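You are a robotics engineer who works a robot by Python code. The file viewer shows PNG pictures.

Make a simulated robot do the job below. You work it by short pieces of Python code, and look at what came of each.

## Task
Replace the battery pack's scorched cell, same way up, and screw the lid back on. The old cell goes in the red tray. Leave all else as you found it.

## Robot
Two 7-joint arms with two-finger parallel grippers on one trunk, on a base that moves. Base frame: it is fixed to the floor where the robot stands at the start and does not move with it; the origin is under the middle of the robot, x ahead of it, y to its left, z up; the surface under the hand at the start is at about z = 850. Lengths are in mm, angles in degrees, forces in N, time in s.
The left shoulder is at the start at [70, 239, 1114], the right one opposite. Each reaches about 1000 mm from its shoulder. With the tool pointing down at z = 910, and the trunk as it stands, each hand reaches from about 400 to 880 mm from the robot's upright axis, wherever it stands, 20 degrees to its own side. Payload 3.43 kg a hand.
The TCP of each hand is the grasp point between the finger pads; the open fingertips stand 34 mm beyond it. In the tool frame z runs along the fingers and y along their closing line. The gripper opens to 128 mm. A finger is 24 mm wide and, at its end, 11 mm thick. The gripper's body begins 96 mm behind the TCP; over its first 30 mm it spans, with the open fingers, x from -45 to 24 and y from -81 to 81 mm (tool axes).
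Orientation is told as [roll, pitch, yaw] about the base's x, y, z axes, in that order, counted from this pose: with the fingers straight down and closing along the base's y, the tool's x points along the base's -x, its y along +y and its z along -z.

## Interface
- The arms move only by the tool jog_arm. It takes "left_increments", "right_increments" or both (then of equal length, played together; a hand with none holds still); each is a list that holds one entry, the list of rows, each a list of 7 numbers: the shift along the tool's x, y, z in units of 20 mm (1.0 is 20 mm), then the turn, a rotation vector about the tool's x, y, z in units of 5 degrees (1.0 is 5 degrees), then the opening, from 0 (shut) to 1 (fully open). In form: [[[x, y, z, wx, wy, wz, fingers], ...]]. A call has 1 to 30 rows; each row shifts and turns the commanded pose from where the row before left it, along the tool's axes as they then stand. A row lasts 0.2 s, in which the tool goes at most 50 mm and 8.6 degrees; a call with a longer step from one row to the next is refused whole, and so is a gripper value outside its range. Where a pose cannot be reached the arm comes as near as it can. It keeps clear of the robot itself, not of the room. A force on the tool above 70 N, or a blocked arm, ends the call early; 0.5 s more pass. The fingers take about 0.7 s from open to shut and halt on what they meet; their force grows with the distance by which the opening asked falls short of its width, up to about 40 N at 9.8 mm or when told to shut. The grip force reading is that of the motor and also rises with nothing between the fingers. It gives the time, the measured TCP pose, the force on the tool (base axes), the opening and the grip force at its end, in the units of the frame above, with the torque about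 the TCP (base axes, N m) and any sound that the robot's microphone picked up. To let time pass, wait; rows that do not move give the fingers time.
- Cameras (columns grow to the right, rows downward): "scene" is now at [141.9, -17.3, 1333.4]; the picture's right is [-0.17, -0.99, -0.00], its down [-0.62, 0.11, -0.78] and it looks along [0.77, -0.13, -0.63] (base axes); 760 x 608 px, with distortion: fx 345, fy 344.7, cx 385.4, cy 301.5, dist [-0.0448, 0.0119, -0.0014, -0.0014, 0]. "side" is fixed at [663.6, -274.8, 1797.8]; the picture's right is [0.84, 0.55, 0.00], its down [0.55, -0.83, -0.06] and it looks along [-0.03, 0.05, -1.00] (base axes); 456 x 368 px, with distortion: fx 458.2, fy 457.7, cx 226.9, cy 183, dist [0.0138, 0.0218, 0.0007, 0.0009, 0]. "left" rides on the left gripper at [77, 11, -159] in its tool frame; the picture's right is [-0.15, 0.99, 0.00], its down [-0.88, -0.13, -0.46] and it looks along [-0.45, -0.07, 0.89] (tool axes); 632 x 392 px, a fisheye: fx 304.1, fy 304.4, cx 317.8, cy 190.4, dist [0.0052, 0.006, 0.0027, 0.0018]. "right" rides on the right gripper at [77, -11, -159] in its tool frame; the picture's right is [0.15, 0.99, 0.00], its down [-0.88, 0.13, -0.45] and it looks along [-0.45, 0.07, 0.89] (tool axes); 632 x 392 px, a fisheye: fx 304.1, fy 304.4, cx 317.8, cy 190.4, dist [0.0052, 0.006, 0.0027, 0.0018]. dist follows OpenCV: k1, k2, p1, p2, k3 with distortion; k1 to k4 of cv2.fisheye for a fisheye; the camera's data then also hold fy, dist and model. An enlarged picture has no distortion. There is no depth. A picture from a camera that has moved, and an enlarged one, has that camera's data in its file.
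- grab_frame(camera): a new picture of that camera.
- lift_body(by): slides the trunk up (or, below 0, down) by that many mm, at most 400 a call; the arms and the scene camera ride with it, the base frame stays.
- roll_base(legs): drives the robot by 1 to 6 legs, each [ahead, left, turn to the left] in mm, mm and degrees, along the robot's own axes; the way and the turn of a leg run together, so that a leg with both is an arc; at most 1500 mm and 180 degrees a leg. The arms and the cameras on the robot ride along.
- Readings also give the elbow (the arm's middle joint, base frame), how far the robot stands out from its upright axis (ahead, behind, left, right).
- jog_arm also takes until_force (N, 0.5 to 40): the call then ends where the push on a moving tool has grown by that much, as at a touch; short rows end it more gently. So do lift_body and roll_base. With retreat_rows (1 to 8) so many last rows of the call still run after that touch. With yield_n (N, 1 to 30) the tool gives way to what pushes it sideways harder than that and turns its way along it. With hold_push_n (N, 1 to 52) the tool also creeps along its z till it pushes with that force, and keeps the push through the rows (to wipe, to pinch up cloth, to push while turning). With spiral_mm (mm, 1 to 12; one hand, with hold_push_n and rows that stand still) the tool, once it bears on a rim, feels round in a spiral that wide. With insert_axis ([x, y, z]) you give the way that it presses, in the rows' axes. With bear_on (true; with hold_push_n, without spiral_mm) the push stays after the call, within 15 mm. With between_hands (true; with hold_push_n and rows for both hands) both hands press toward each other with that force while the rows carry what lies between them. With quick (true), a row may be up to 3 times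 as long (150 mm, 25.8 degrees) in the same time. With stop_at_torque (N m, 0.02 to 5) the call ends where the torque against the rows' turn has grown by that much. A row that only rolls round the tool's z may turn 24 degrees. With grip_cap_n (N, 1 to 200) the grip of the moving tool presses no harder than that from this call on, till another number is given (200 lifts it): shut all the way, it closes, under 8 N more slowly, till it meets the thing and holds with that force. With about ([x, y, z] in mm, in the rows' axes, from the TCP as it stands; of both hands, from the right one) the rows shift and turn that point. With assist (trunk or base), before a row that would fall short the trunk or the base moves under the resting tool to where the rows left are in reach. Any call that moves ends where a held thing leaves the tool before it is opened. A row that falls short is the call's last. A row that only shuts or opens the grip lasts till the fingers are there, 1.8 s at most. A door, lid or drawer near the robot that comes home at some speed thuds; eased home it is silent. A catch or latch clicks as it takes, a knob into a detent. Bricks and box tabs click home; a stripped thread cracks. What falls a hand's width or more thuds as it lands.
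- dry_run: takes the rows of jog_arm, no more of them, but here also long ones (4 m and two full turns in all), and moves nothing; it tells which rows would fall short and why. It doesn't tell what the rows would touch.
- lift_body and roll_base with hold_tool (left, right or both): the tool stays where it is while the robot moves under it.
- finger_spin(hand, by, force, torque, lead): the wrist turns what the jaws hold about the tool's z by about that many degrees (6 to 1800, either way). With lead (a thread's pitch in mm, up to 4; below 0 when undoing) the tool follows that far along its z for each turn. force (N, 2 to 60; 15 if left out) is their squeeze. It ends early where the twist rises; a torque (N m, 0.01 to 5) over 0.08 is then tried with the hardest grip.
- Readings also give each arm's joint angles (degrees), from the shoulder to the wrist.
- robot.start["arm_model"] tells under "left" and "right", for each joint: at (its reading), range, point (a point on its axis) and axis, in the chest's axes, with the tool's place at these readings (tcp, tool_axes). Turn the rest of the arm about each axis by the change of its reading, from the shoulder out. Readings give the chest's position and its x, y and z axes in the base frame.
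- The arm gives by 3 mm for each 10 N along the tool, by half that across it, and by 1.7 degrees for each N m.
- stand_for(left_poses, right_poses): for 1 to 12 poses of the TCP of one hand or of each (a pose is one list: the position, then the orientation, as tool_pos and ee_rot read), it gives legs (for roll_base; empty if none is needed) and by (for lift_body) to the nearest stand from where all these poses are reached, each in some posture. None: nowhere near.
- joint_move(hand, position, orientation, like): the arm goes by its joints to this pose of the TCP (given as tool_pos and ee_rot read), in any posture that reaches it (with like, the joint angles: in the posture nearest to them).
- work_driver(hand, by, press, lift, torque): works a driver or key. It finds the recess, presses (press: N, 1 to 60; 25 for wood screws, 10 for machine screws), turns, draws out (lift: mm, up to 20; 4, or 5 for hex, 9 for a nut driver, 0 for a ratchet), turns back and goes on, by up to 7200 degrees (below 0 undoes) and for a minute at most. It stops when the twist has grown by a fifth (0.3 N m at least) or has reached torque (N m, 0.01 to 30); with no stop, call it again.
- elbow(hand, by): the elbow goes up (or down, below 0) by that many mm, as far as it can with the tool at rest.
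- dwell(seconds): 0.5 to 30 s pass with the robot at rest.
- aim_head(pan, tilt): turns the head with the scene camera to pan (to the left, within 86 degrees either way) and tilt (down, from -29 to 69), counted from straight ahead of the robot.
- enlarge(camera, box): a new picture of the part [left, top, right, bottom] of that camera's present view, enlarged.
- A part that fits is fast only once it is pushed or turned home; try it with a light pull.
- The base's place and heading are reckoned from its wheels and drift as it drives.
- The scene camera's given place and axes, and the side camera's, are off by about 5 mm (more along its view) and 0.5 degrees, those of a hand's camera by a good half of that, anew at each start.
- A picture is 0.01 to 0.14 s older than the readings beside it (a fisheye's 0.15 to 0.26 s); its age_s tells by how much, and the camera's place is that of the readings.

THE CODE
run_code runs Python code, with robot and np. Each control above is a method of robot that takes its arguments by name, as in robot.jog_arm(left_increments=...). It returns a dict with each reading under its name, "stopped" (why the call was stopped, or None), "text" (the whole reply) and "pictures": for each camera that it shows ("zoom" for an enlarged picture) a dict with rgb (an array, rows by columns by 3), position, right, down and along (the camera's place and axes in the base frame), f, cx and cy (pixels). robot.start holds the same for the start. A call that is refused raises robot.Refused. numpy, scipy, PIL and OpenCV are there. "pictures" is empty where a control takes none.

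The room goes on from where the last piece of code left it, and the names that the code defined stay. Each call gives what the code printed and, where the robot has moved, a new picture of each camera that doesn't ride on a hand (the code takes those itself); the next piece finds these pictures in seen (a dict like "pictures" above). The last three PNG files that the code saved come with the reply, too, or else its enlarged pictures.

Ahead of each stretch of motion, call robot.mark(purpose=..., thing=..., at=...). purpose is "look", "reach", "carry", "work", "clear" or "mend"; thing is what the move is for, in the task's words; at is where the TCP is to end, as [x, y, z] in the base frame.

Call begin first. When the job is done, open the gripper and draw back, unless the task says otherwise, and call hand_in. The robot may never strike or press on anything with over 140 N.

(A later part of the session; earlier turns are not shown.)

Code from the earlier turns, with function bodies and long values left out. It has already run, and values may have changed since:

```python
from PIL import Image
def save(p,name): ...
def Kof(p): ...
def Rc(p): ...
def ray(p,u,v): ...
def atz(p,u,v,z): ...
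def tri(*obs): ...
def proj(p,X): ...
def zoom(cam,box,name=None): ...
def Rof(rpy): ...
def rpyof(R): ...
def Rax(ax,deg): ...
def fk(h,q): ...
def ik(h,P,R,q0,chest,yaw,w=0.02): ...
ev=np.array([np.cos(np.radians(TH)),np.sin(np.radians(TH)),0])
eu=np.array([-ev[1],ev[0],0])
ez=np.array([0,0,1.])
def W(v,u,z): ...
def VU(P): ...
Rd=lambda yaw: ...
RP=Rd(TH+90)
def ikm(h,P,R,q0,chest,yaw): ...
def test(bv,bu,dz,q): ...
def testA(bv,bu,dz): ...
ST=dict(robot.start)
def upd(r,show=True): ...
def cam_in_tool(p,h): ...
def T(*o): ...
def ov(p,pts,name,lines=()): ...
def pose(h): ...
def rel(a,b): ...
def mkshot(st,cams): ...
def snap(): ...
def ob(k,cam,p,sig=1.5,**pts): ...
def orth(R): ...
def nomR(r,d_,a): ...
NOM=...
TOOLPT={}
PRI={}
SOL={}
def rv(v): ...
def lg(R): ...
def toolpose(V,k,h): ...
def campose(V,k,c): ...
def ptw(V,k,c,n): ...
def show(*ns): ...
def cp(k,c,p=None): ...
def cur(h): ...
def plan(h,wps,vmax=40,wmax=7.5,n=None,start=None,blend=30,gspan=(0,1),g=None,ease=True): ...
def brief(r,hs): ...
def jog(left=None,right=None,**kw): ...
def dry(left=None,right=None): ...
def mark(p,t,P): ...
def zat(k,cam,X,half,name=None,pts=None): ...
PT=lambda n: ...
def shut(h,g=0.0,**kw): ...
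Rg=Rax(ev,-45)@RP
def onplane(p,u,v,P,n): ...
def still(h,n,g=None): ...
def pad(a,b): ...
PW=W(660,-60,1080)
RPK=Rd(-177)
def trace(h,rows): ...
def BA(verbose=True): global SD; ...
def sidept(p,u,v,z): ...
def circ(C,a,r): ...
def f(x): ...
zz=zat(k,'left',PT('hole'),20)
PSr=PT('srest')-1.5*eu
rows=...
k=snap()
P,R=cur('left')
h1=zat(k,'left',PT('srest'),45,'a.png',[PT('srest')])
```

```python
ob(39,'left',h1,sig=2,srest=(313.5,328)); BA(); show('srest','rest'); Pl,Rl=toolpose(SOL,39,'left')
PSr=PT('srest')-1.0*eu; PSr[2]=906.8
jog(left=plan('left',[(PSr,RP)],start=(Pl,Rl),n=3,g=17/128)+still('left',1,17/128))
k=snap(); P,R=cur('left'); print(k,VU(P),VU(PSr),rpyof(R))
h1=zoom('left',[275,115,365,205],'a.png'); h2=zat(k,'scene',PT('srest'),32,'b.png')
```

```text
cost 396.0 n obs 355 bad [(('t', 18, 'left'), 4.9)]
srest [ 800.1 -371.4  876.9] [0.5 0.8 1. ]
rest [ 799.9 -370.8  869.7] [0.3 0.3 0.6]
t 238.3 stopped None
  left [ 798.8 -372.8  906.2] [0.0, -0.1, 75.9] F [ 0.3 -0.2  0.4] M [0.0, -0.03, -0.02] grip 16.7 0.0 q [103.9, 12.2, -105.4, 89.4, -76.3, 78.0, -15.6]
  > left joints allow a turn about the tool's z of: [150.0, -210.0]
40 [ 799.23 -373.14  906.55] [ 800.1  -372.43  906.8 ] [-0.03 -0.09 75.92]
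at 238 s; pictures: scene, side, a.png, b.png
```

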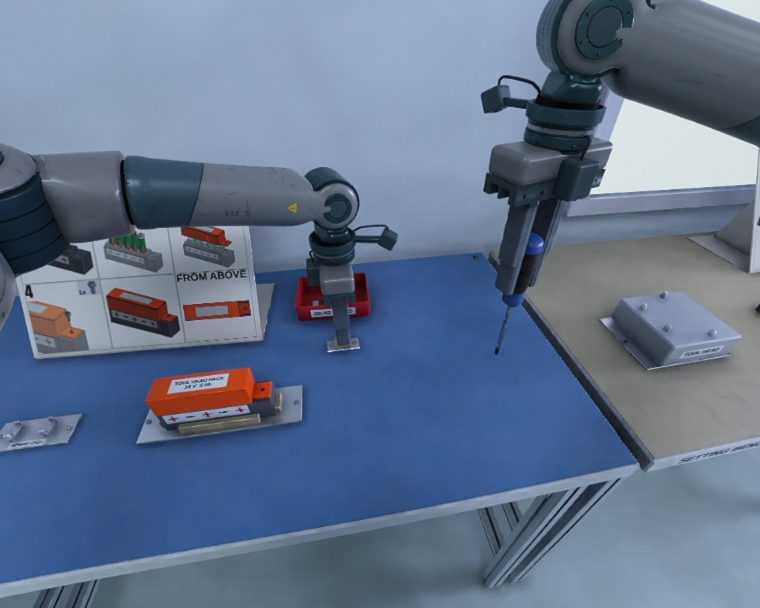

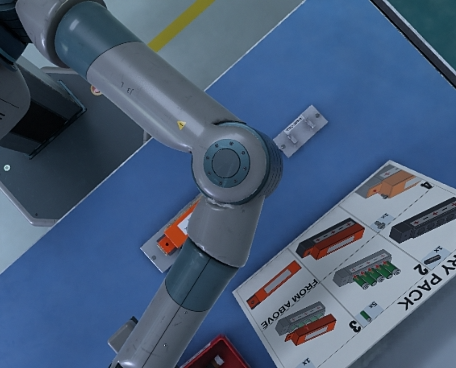

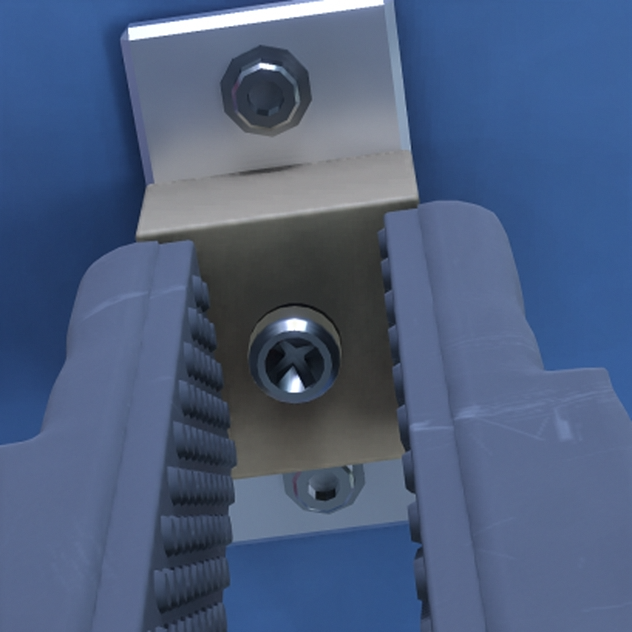

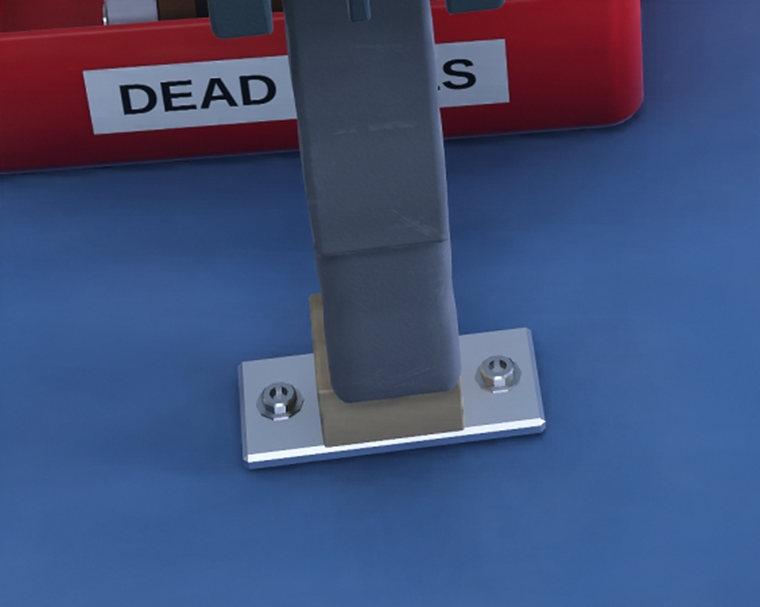

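```python
jog(left=[[0,-1.4/20,0,0,0,0,14/128],[0,0,0,0,0,0,0]],grip_cap_n=20)
hs0=zoom('left',[275,115,365,205])
P,R=cur('left')
Lend2=np.array([-1.5,0,44.]); Pt=PT('hole')+7*ez-RP@Lend2
mark('carry','screw',Pt-12*ez)
if 7<ST['left_grip_width']<9.5:
    up=plan('left',[(P+12*ez,R)],n=2,ease=False)
    rows=up+plan('left',[(P+42*ez-5*ev+5*eu,RP),(Pt+16*ez-14*eu+4*ev,RP),(Pt,RP)],start=(P+12*ez,R),vmax=28,blend=12)+still('left',2)
    print([tuple(VU(a+Ra@Lend2).round(0).tolist()) for a,Ra in trace('left',rows)])
    jog(left=rows)
k=snap(); P,R=cur('left'); print(k,VU(P),VU(Pt),rpyof(R)); Q=P+R[:,2]*36
h1=zoom('left',[275,115,365,205],'a.png'); h2=zat(k,'scene',Q,32,'b.png'); h3=zat(k,'right',Q,24,'c.png')
```

```text
t 239.2 stopped None
  left [ 800.7 -372.4  906.2] [0.1, -0.2, 75.9] F [-0.3 -0.5 -0.8] M [0.02, -0.01, 0.01] grip 7.8 19.9 q [103.9, 12.0, -105.4, 88.9, -76.1, 78.3, -15.9]
  > left joints allow a turn about the tool's z of: [150.0, -210.0]
[(801.0, -371.0, 869.0), (801.0, -371.0, 875.0), (799.0, -369.0, 883.0), (796.0, -366.0, 899.0), (780.0, -351.0, 907.0), (762.0, -333.0, 910.0), (743.0, -314.0, 913.0), (725.0, -296.0, 916.0), (706.0, -278.0, 918.0), (688.0, -260.0, 920.0), (682.0, -248.0, 912.0), (680.0, -243.0, 906.0), (680.0, -243.0, 906.0), (680.0, -243.0, 906.0)]
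t 242.3 stopped None
  left [ 680.5 -242.7  947.9] [0.1, -0.2, 75.3] F [ 0.3  0.6 -0.7] M [0.01, 0.0, 0.0] grip 7.8 19.5 q [112.3, 32.5, -105.4, 120.6, -75.4, 78.3, -6.0]
  > left_mean force: [-0.42, 0.0, -0.04]
  > right_mean force: [0.03, 0.01, -0.59]
  > left joints allow a turn about the tool's z of: [170.0, -200.0]
41 [ 680.87 -243.1   948.67] [ 680.02 -244.34  949.78] [ 0.03 -0.2  75.47]
at 242 s; pictures: scene, side, a.png, b.png, c.png
```

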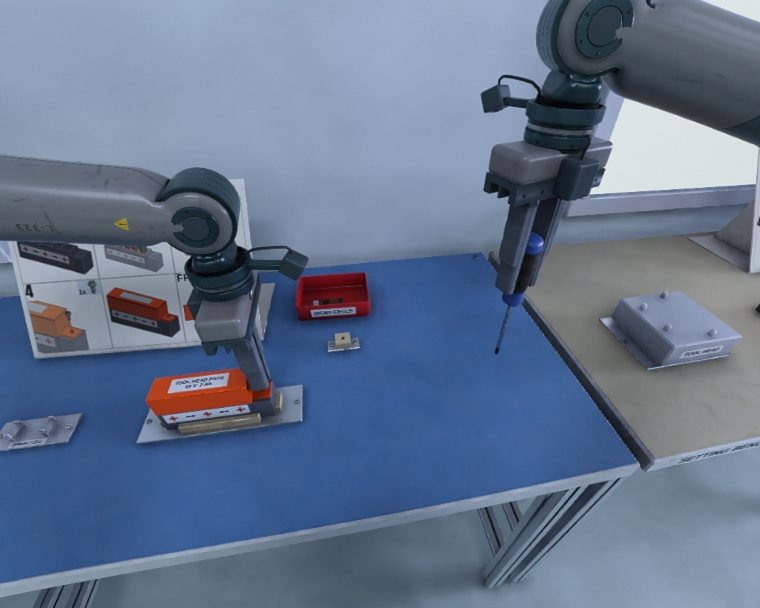

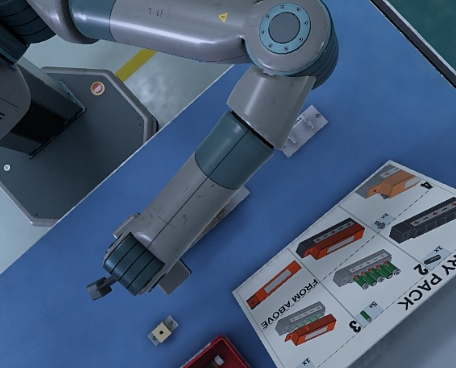

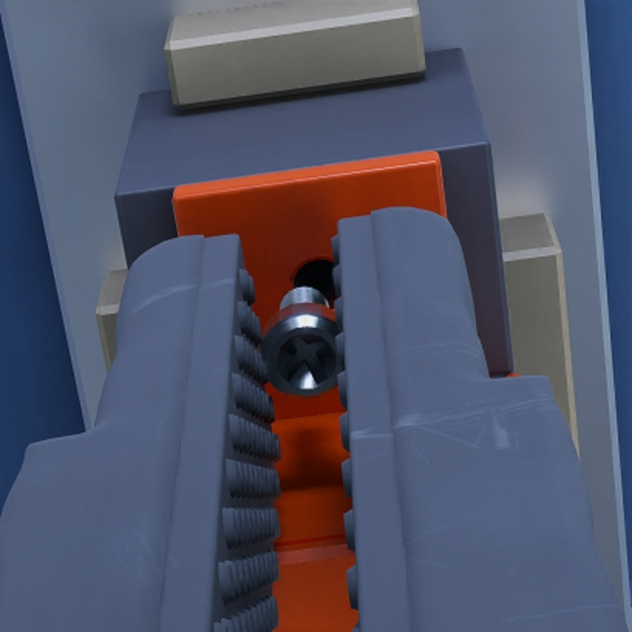

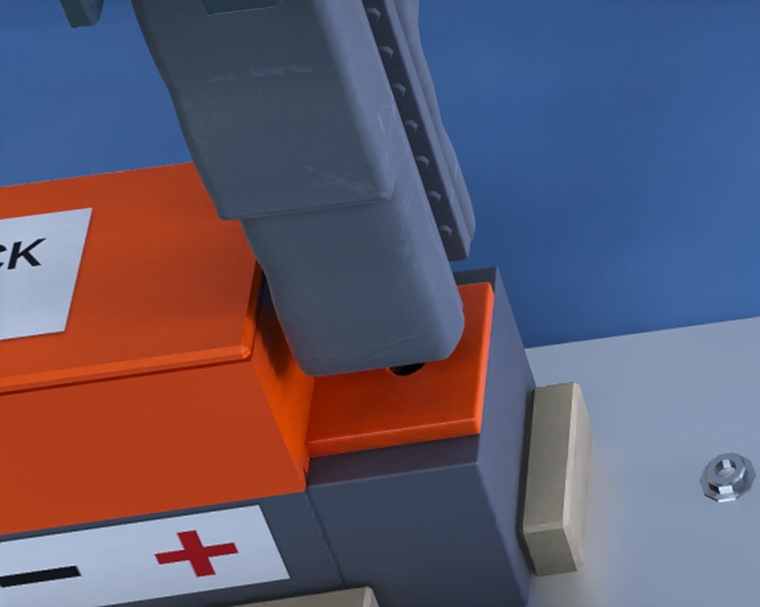

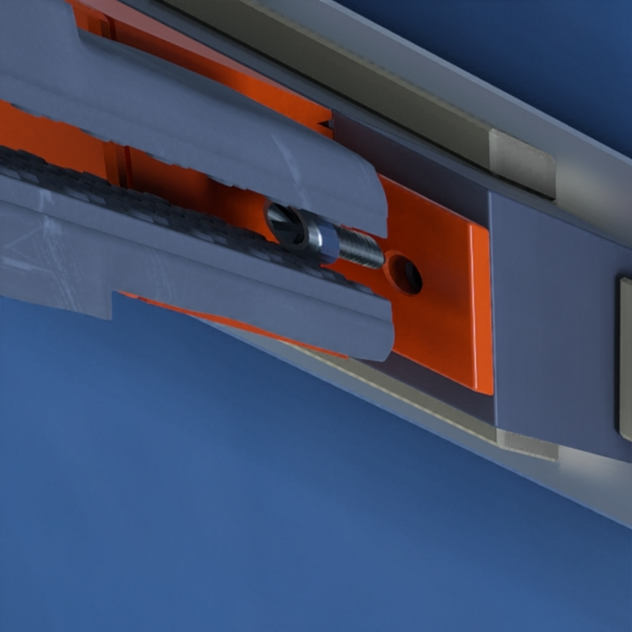

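```python
TOOLPT['Mtop']='left'; PRI['Mtop']=(np.array([-1.2,0,29.5]),np.array([1.5,.5,1.2]))
ob(41,'left',h1,sig=2,Mtop=(306,359),hole=(319,285),tF=(176,199),tN=(440,164),cF=(116,196),cN=(489,143))
ob(41,'right',h3,Mtop=(284,223),hole=(403,274),tF=(472,224),tN=(475,389),cF=(489,191),cN=(495,427))
ob(41,'scene',h2,bR=(727,469),tN=(481,419),tF=(490,283),cF=(498,267),cN=(477,462))
BA(); show('Mtop','hole','thr'); Pl,Rl=toolpose(SOL,41,'left')
Mend=PT('Mtop')+[-.4,0,14.3]; e=Pl+Rl@Mend-PT('hole'); print('end-hole',VU(e))
jog(left=[[*(Rl.T@(-e+1.5*ez)/20),0,0,0,0]]+still('left',2))
k=snap(); P,R=cur('left'); print(k,VU(P),rpyof(R))
h1=zoom('left',[275,115,365,205],'a.png'); h2=zat(k,'scene',Q,32,'b.png'); h3=zat(k,'right',Q,24,'c.png')
```

```text
cost 416.6 n obs 372 bad [(('t', 18, 'left'), 4.8)]
Mtop [-0.3 -0.  29.2] [0.5 0.2 1. ]
hole [ 680.  -242.8  898.8] [0.3 0.3 0.7]
thr [ 680.3 -242.6  895.4] [0.4 0.4 0.8]
end-hole [ 1.57 -0.    6.68]
t 242.9 stopped None
  left [ 678.2 -244.1  944.2] [0.2, -0.2, 75.3] F [-0.4 -0.4 -1.1] M [0.03, -0.02, 0.03] grip 7.8 19.2 q [111.9, 32.5, -105.6, 121.1, -76.0, 77.9, -5.5]
  > left_mean force: [-0.03, 0.31, 0.01]
  > right_mean force: [-0.04, 0.02, -0.73]
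  > left joints allow a turn about the tool's z of: [170.0, -200.0]
42 [ 678.02 -243.68  944.06] [ 0.05 -0.16 75.34]
at 243 s; pictures: scene, side, a.png, b.png, c.png
```

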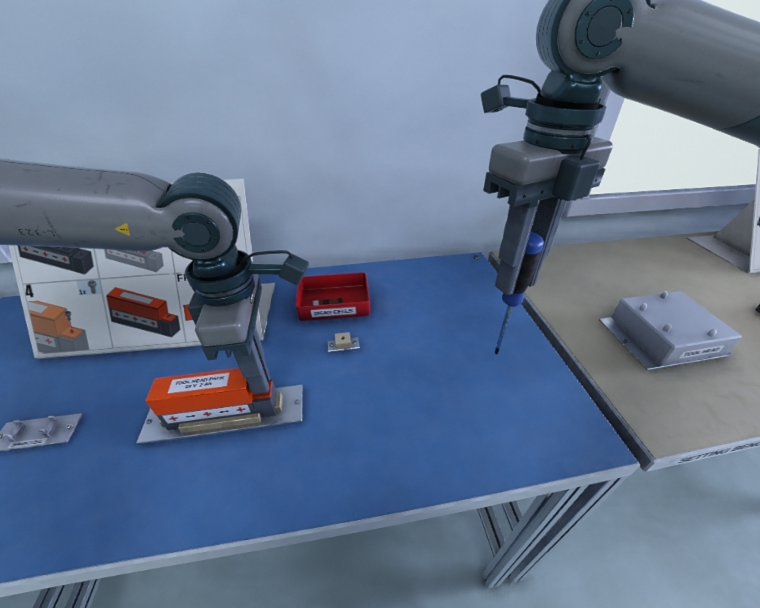

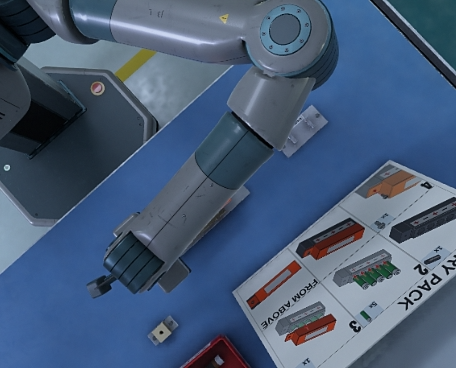

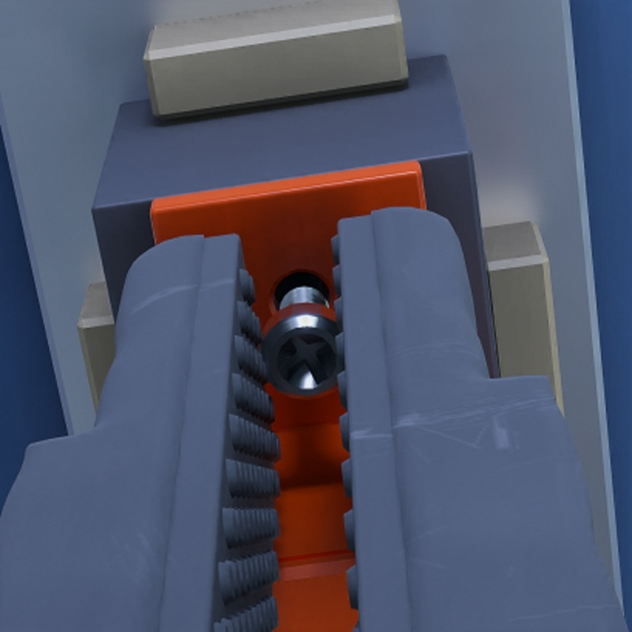

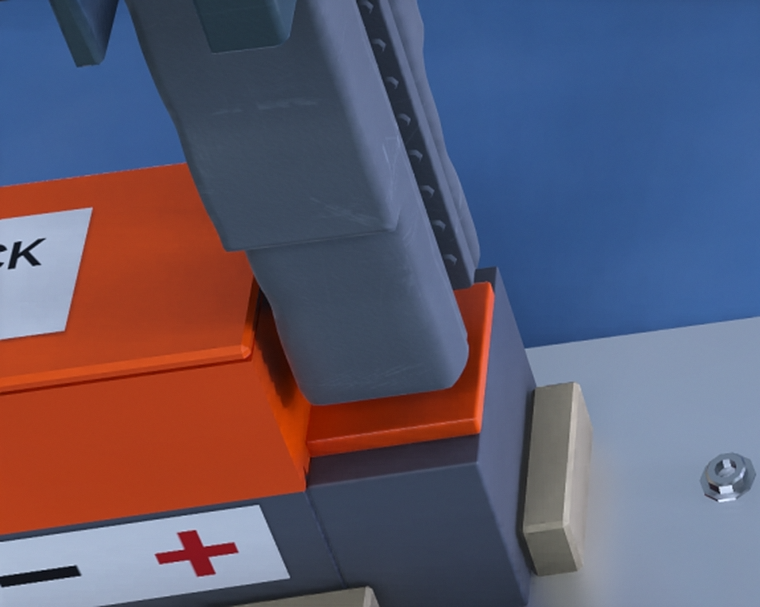

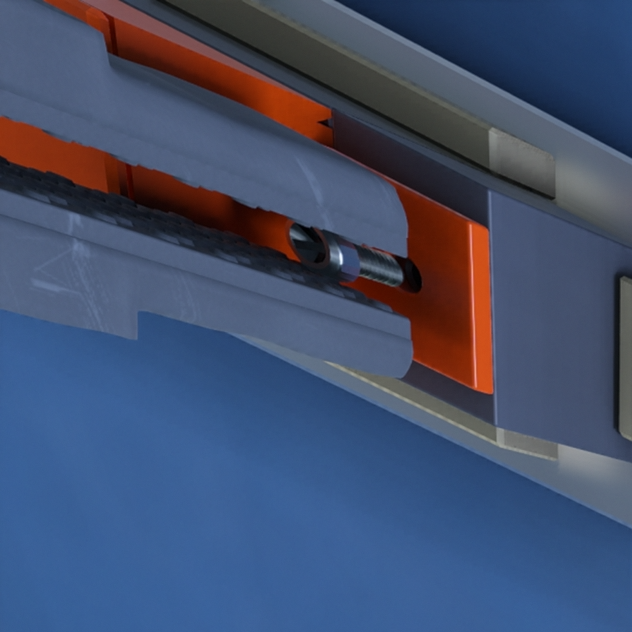

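```python
ob(42,'left',h1,sig=2,Mtop=(306,359),hole=(302,296),tF=(153,212),tN=(421,175),cF=(93,209),cN=(472,152))
ob(42,'right',h3,Mtop=(307,243),tF=(471.5,223),tN=(475,388),cF=(488.5,190),cN=(495,426))
BA(); Pl,Rl=toolpose(SOL,42,'left'); Mend=PT('Mtop')+[-.4,0,14.3]; e=Pl+Rl@Mend-PT('hole'); print('end-hole',VU(e))
du=-(VU(e)[1]+0.7)/2
rows=[[*(Rl.T@(du*eu-1.2*ez)/20),0,0,0,0]]+[[*(Rl.T@(-1.5*ez)/20),0,0,0,0]]*6
r=jog(left=rows,until_force=3)
k=snap(); P,R=cur('left'); print(k,VU(P),rpyof(R))
h1=zoom('left',[275,115,365,205],'a.png'); h2=zat(k,'scene',Q,32,'b.png'); h3=zat(k,'right',Q,24,'c.png',[PT('sup')])
```

```text
cost 432.6 n obs 383 bad [(('t', 18, 'left'), 4.9)]
end-hole [-0.45  0.28  3.04]
t 244.8 stopped stopped in row 7 (left hand): the force on the tool changed by as much as was asked; the commanded pose now lies on the row's line, as far along as the tool got
  left [ 679.1 -243.8  938.5] [0.1, -0.2, 75.3] F [ 0.   1.1 -0.1] M [0.04, -0.01, 0.0] grip 7.8 19.3 q [111.2, 32.4, -105.9, 121.1, -76.8, 77.6, -5.2]
  > left joints allow a turn about the tool's z of: [170.0, -200.0]
  > stopped in row 7 (left hand): the force on the tool changed by as much as was asked; the commanded pose now lies on the row's line, as far along as the tool got
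43 [ 679.17 -244.26  937.25] [ 0.09 -0.21 75.35]
at 245 s; pictures: scene, side, a.png, b.png, c.png
```

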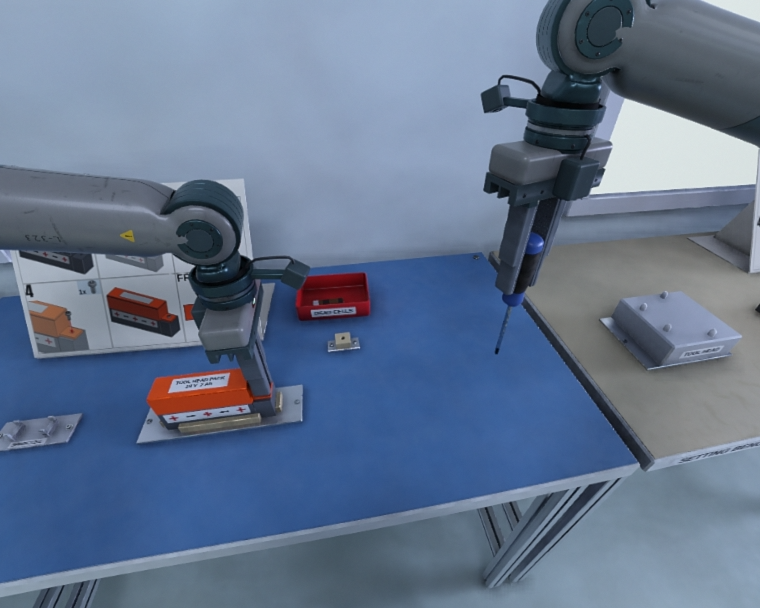

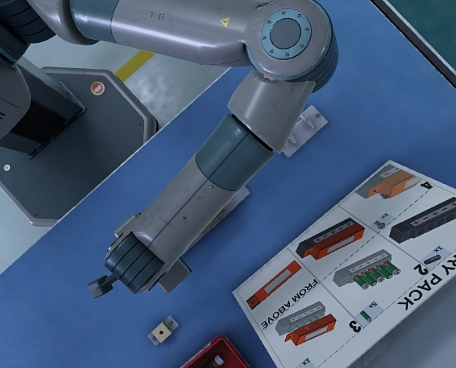

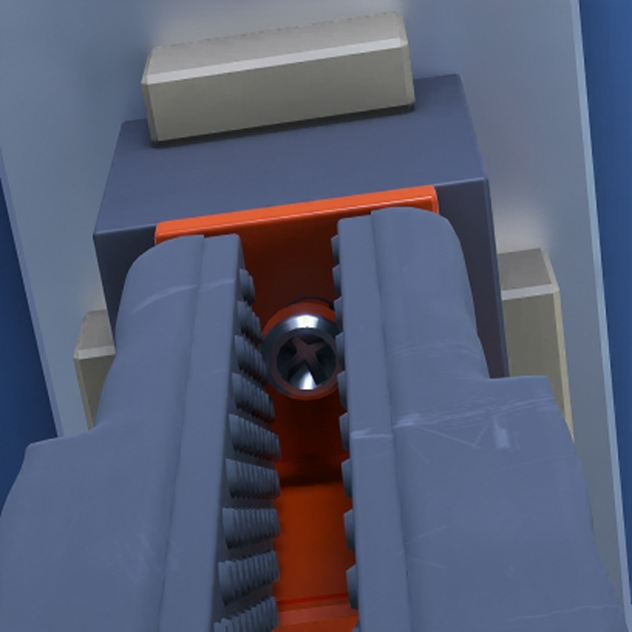

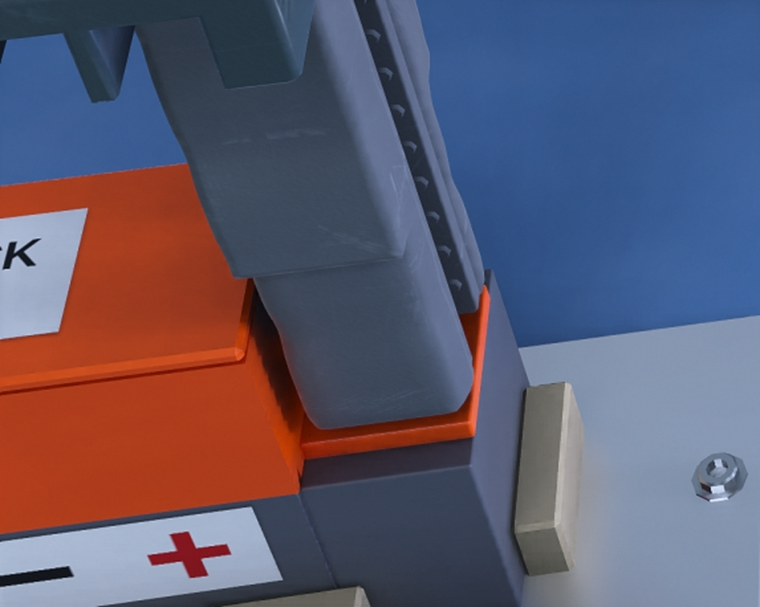

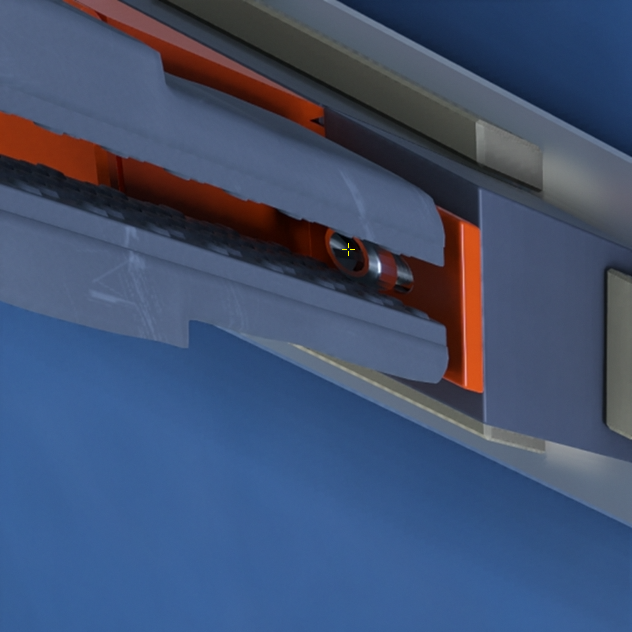

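```python
mark('clear','screw',PW)
shut('left',22/128)
k=snap(); h1=zoom('left',[275,115,365,205],'a.png'); h3=zat(k,'right',Q,24,'b.png',[PT('sup')]); print(k)
P,R=cur('left')
Lr=plan('left',[(P+60*ez-3*eu,R),(PW,Rg)],g=50/128,gspan=(.3,.9),blend=18,vmax=35)
Pab=PT('sup')+14*ez-RPK@PT('Rtip')
Rw=still('right',5)+plan('right',[(Pab+12*ez-12*eu,RPK),(Pab,RPK)],blend=12,vmax=38)+still('right',2)
Lr,Rw=pad(Lr,Rw)
for (a,Ra),(b,Rb) in zip(trace('left',Lr),trace('right',Rw)): print(VU(a+Ra@[-12,0,34]).round(0),VU(a+Ra@NOM['left'][0]).round(0),VU(b+Rb@PT('Rtip')).round(0))
dry(left=Lr,right=Rw)
```

```text
t 245.4 stopped None
  left [ 678.7 -244.   937.4] [0.2, -0.2, 75.3] F [-0.7  0.7  0.3] M [0.02, 0.04, -0.01] grip 22.2 0.0 q [111.2, 32.4, -105.9, 121.3, -76.8, 77.6, -5.1]
  > left_mean force: [0.12, 0.25, -0.42]
  > right_mean force: [-0.04, 0.19, -0.82]
  > left joints allow a turn about the tool's z of: [170.0, -200.0]
44
[ 678. -233.  915.] [ 667. -322. 1108.] [ 659. -600.  932.]
[ 678. -234.  938.] [ 667. -323. 1130.] [ 659. -600.  932.]
[ 678. -228.  965.] [ 666. -312. 1161.] [ 659. -600.  932.]
[ 675. -204.  979.] [ 664. -262. 1183.] [ 659. -600.  932.]
[ 672. -178.  991.] [ 661. -211. 1201.] [ 659. -600.  932.]
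[ 669. -153. 1004.] [ 658. -158. 1217.] [ 660. -588.  932.]
[ 666. -127. 1018.] [ 655. -106. 1230.] [ 661. -564.  932.]
[ 663. -101. 1033.] [ 652.  -54. 1240.] [ 663. -527.  932.]
[ 661.  -84. 1042.] [ 650.  -19. 1245.] [ 665. -491.  933.]
[ 660.  -76. 1047.] [ 649.   -2. 1247.] [ 668. -455.  933.]
[ 660.  -76. 1047.] [ 649.   -2. 1247.] [ 670. -419.  933.]
[ 660.  -76. 1047.] [ 649.   -2. 1247.] [ 672. -383.  933.]
[ 660.  -76. 1047.] [ 649.   -2. 1247.] [ 674. -347.  934.]
[ 660.  -76. 1047.] [ 649.   -2. 1247.] [ 677. -311.  934.]
[ 660.  -76. 1047.] [ 649.   -2. 1247.] [ 679. -274.  934.]
[ 660.  -76. 1047.] [ 649.   -2. 1247.] [ 680. -252.  930.]
[ 660.  -76. 1047.] [ 649.   -2. 1247.] [ 680. -243.  922.]
[ 660.  -76. 1047.] [ 649.   -2. 1247.] [ 680. -243.  922.]
[ 660.  -76. 1047.] [ 649.   -2. 1247.] [ 680. -243.  922.]
19 rows: every row is in reach
at 245 s; pictures: scene, side, a.png, b.png
```

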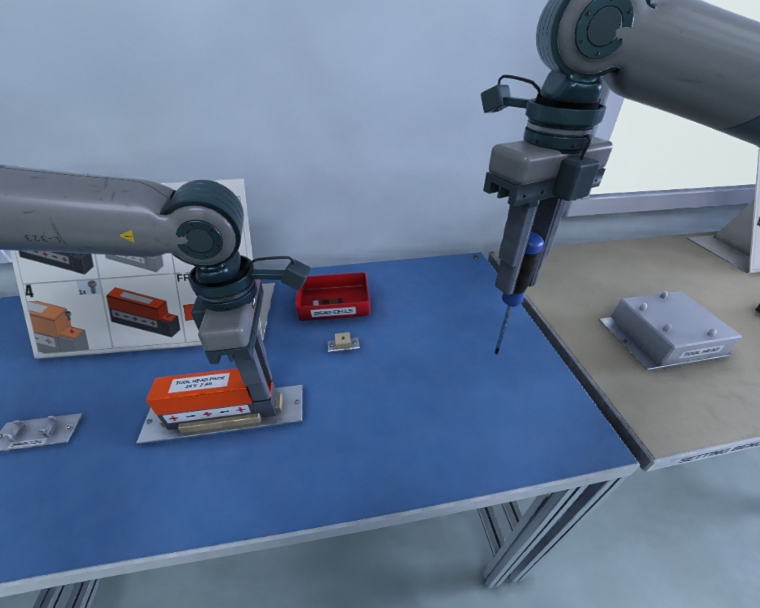

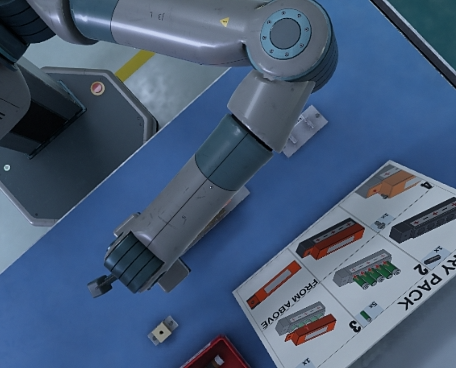

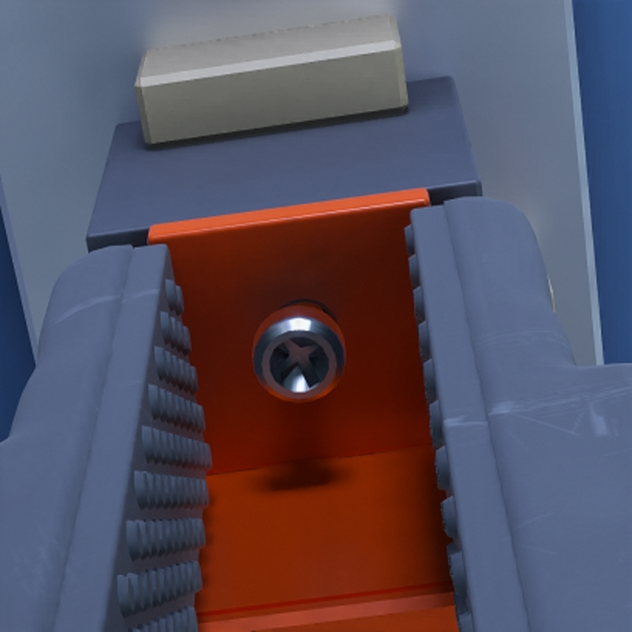

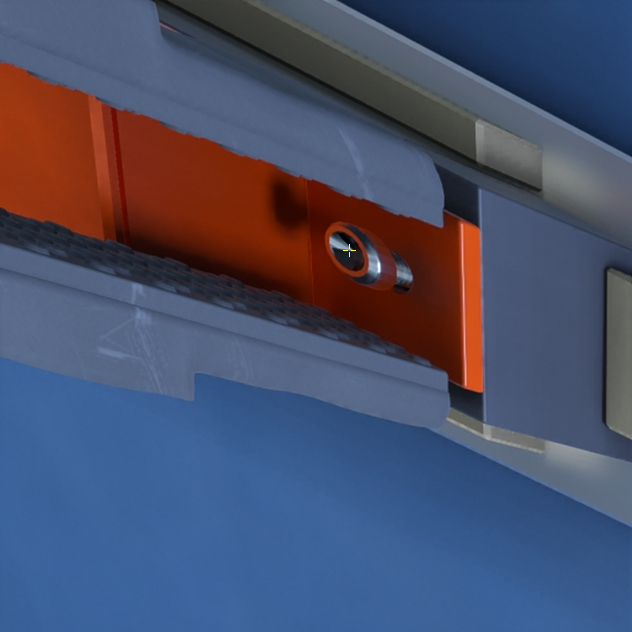

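```python
ob(44,'left',h1,sig=2,sup2=(299,362),tF=(150,240),tN=(427,202),cF=(87,239),cN=(480,181))
ob(44,'right',h3,sup2=(346,250),tF=(462,221),tN=(466,386),cF=(479,189),cN=(485,424))
mark('reach','screw',Pab-9*ez); jog(left=Lr,right=Rw)
k=snap(); P,R=cur('right'); tip=P+R@PT('Rtip'); print(k,VU(tip-PT('sup')),rpyof(R))
h1=zat(k,'right',PT('sup'),30,'a.png'); h2=zat(k,'scene',PT('sup'),32,'b.png'); h3=zat(k,'left',tip,35,'c.png')
```

```text
t 250.2 stopped None
  left [ 657.8  -60.9 1078.2] [-0.3, 45.3, 75.6] F [-0.7  0.3 -0.5] M [0.03, 0.03, -0.01] grip 50.3 0.1 q [107.6, 76.3, -88.5, 114.7, -44.3, 74.7, -49.9]
  right [ 681.4 -244.4 1085.3] [-0.1, -0.2, -177.1] F [ 0.4  0.1 -0.3] M [-0.01, 0.02, 0.0] grip 28.7 39.9 q [113.1, 2.0, -85.3, 90.8, 113.1, -94.6, -106.8]
  > left_mean force: [0.15, -0.09, -0.21]
  > right_mean force: [0.17, 0.05, -0.81]
  > left joints allow a turn about the tool's z of: [120.0, -230.0]
  > right joints allow a turn about the tool's z of: [310.0, -70.0]
45 [-0.63 -0.3  11.08] [  -0.1    -0.18 -177.05]
at 250 s; pictures: scene, side, a.png, b.png, c.png
```

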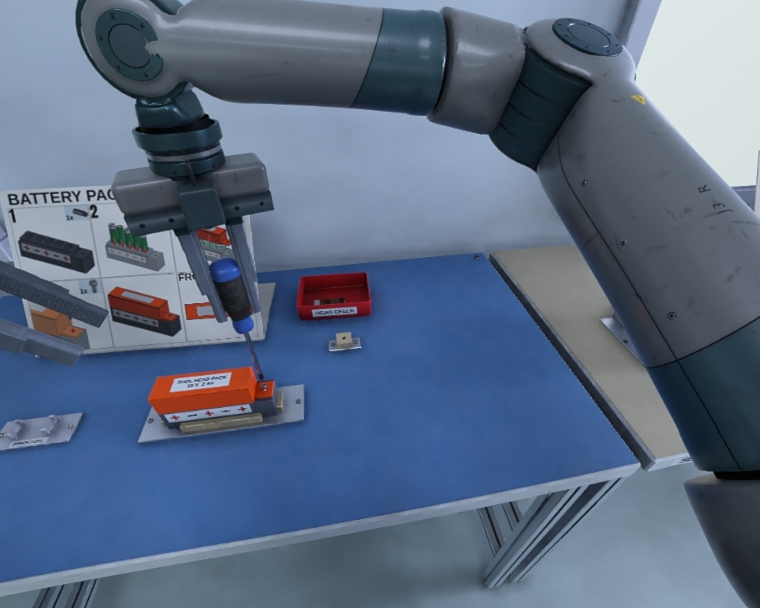

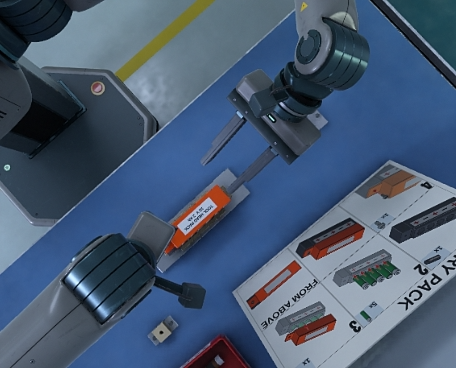

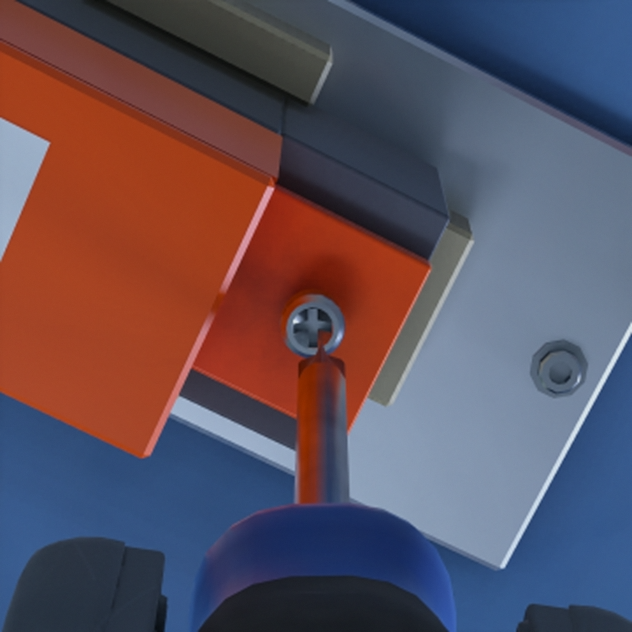

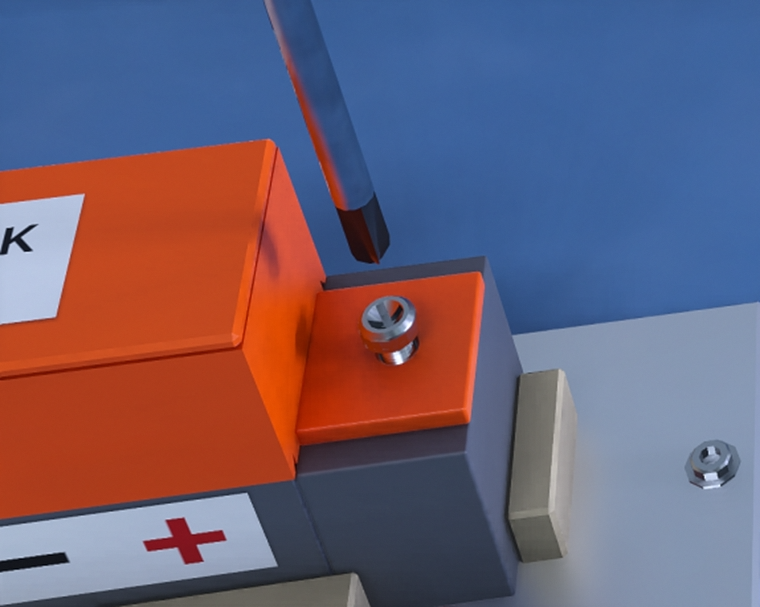

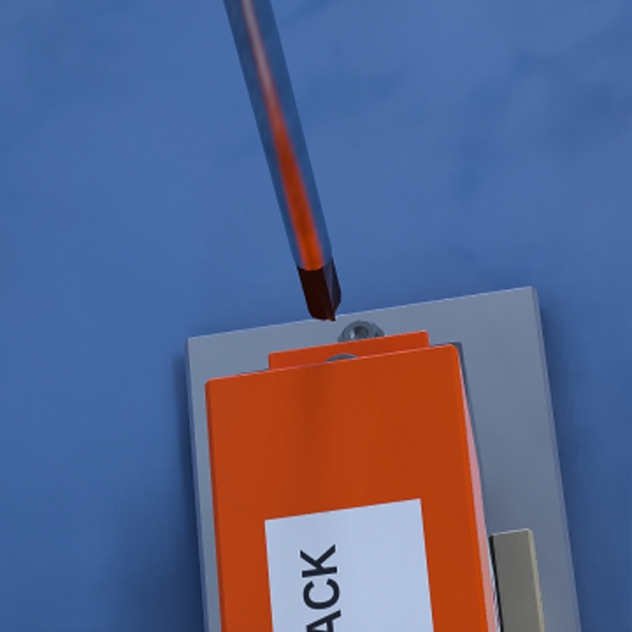

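```python
TOOLPT['Rtip2']='right'; PRI['Rtip2']=(PT('Rtip').copy(),np.array([1,1,1.]))
ob(45,'right',h1,sup2=(314,328),bR=(560,373),tF=(429,267),cF=(449,217),Rtip2=(321,345))
ob(45,'scene',h2,sup2=(386.5,314),bR=(711,456),tN=(470,408),tF=(480,272),cF=(487,257),cN=(467,451),Rtip2=(378,264))
ob(45,'left',h3,bR=(360,331),pNR=(533,287),pFR=(187,338),Rtip2=(333,321))
BA(); show('sup2','Rtip2','Rtip','thr'); Pr,Rr=toolpose(SOL,45,'right'); print(VU(Pr+Rr@PT('Rtip2')-PT('sup2')),rpyof(Rr))
aim=(PT('sup2')+PT('thr'))/2; aim[2]=PT('sup2')[2]+4
Pw=aim-RPK@PT('Rtip2')
jog(right=plan('right',[(Pw,RPK)],start=(Pr,Rr),n=2,ease=False)+still('right',1))
k=snap(); P,R=cur('right'); tip=P+R@PT('Rtip2'); print(k,VU(tip-PT('sup2')),rpyof(R))
h1=zat(k,'right',PT('sup'),30,'a.png'); h2=zoom('scene',[232,355,296,419],'b.png')
```

```text
cost 516.1 n obs 409 bad [(('t', 18, 'left'), 4.9), ((45, 'left', 'Rtip2'), 3.3)]
sup2 [ 680.  -243.1  907.8] [0.3 0.3 0.6]
Rtip2 [ -0.8  -0.5 165.2] [0.3 0.2 0.7]
Rtip [ -0.7  -1.4 164.8] [0.3 0.2 0.9]
thr [ 680.1 -242.7  895.6] [0.4 0.3 0.7]
[ 0.19 -0.89 11.77] [  -0.11   -0.19 -177.06]
t 251.1 stopped None
  right [ 678.4 -244.5 1077. ] [0.2, 0.4, -177.0] F [ 0.   0.  -1.4] M [0.03, 0.0, -0.01] grip 28.7 39.6 q [112.7, 1.9, -85.7, 91.8, 112.4, -94.0, -105.9]
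  > right joints allow a turn about the tool's z of: [310.0, -70.0]
46 [-1.38 -1.25  4.78] [   0.19    0.22 -177.15]
at 251 s; pictures: scene, side, a.png, b.png
```

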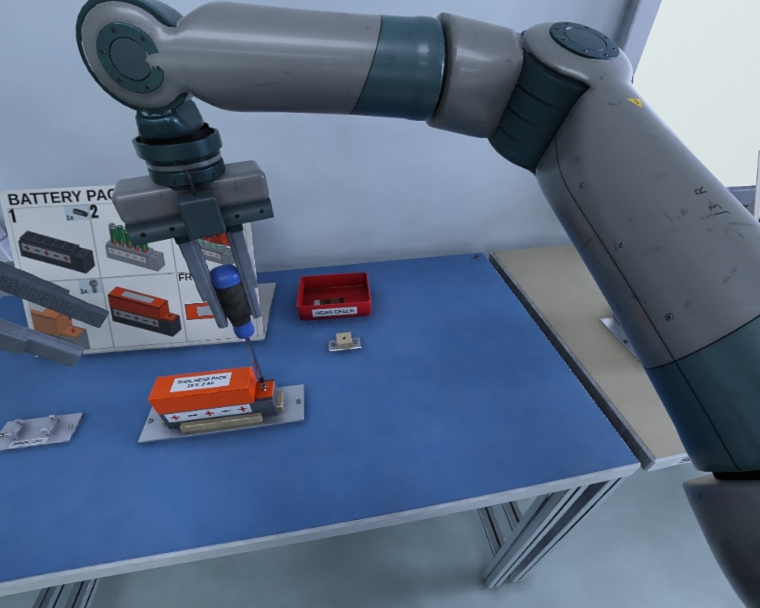

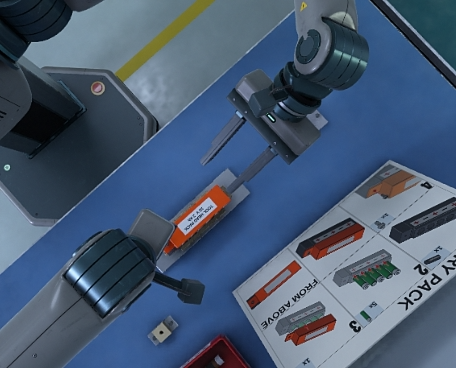

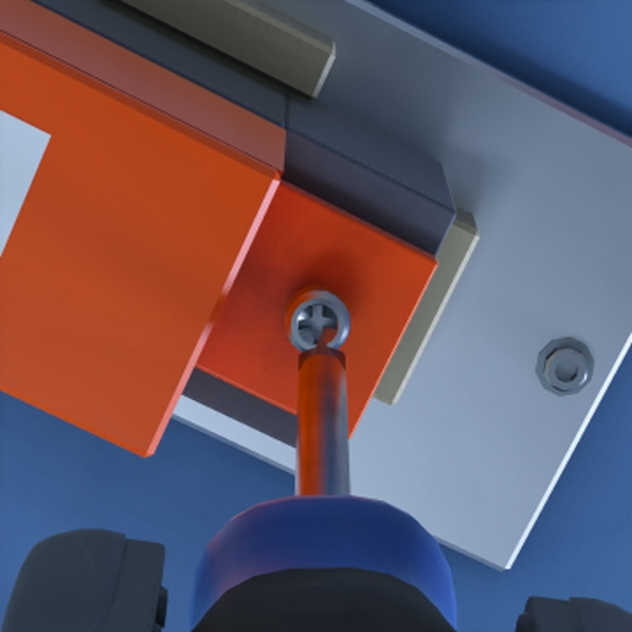

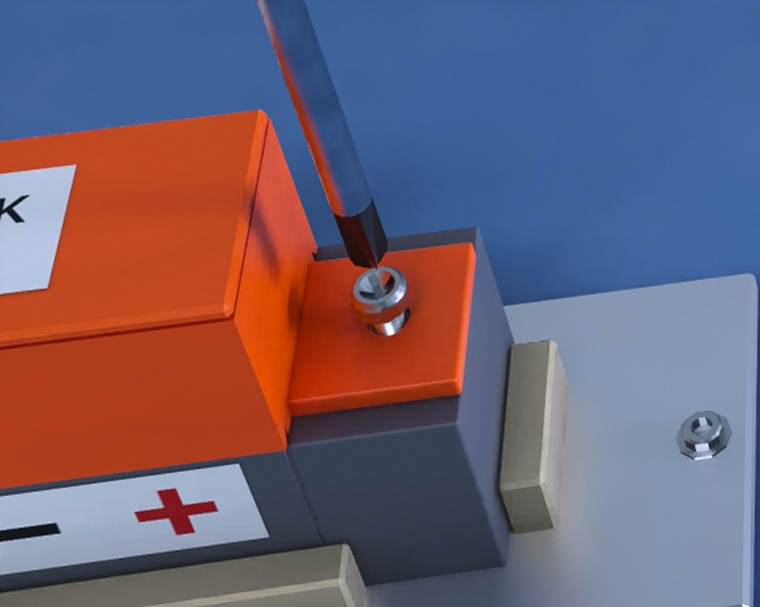

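```python
mark('work','screw',Pw-11*ez)
r=upd(robot.work_driver(hand='right',by=2400,press=10,lift=4),False); brief(r,['right'])
k=snap(); P,R=cur('right'); tip=P+R@PT('Rtip2'); print(k,VU(tip-PT('screw')),rpyof(R))
h1=zat(k,'right',PT('sup'),30,'a.png'); h2=zoom('scene',[232,355,296,419],'b.png')
```

```text
t 302.6 stopped None
  right [ 680.6 -243.9 1071.7] [-0.3, 0.6, -96.4] F [-0.3  0.  -0.9] M [0.02, 0.0, -0.01] grip 28.7 39.8 q [128.9, 0.3, -107.4, 92.0, 130.1, -74.8, 162.0]
  > turned: 553.0
47 [-0.14 -0.69  2.94] [ -0.31   0.54 -96.37]
at 303 s; pictures: scene, side, a.png, b.png
```

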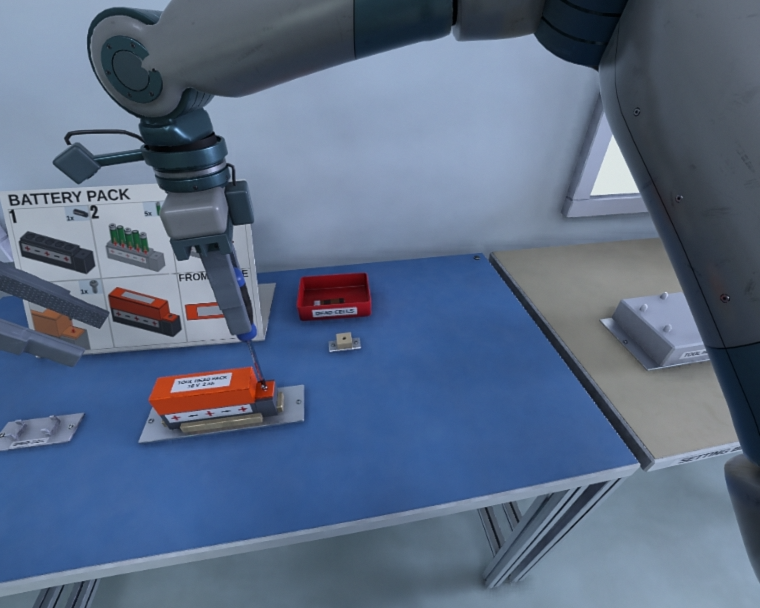

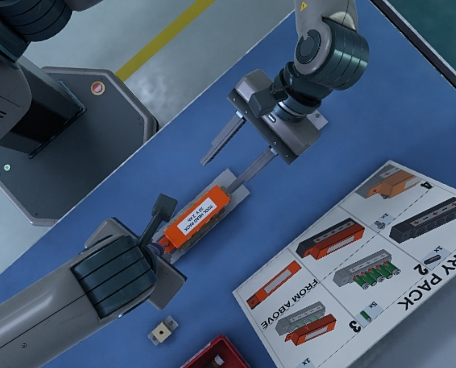

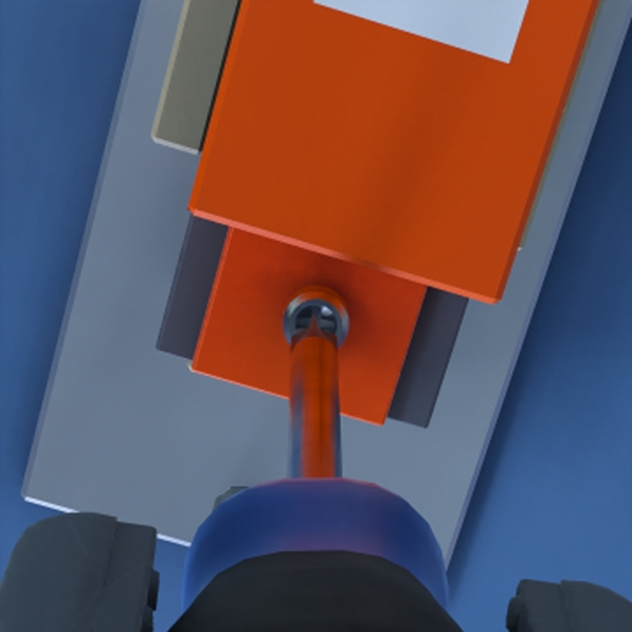

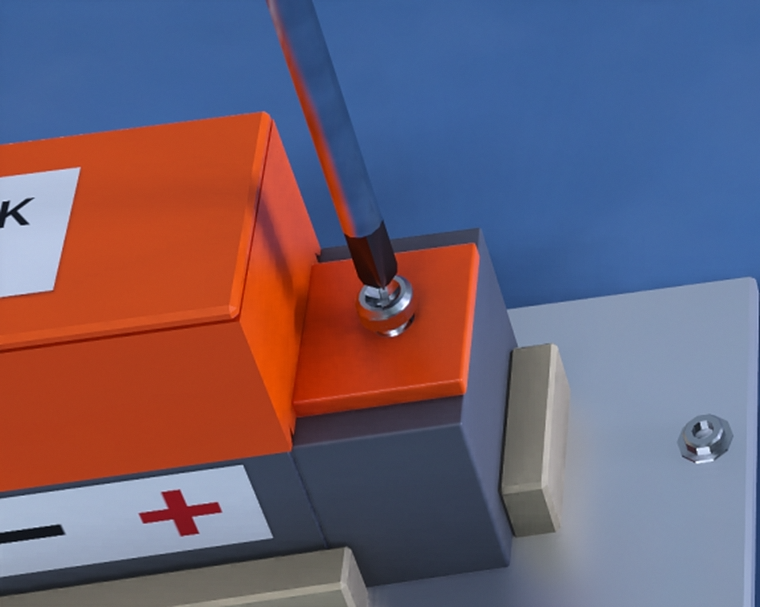

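```python
r=upd(robot.work_driver(hand='right',by=1800,press=10,lift=4),False); brief(r,['right'])
k=snap(); P,R=cur('right'); tip=P+R@PT('Rtip2'); print(k,VU(tip-PT('screw')),rpyof(R))
h1=zat(k,'right',PT('sup'),30,'a.png'); h2=zoom('scene',[232,355,296,419],'b.png')
```

```text
t 348.5 stopped None
  right [ 679.7 -245.  1070.5] [-0.1, 0.8, -80.3] F [-0.9 -0.8 -1.3] M [-0.02, 0.0, 0.0] grip 28.7 39.9 q [129.6, 0.3, -108.2, 92.4, 130.9, -73.9, 145.4]
  > turned: 1086.0
48 [-1.35 -0.48  0.84] [ -0.1    0.79 -80.32]
at 348 s; pictures: scene, side, a.png, b.png
```

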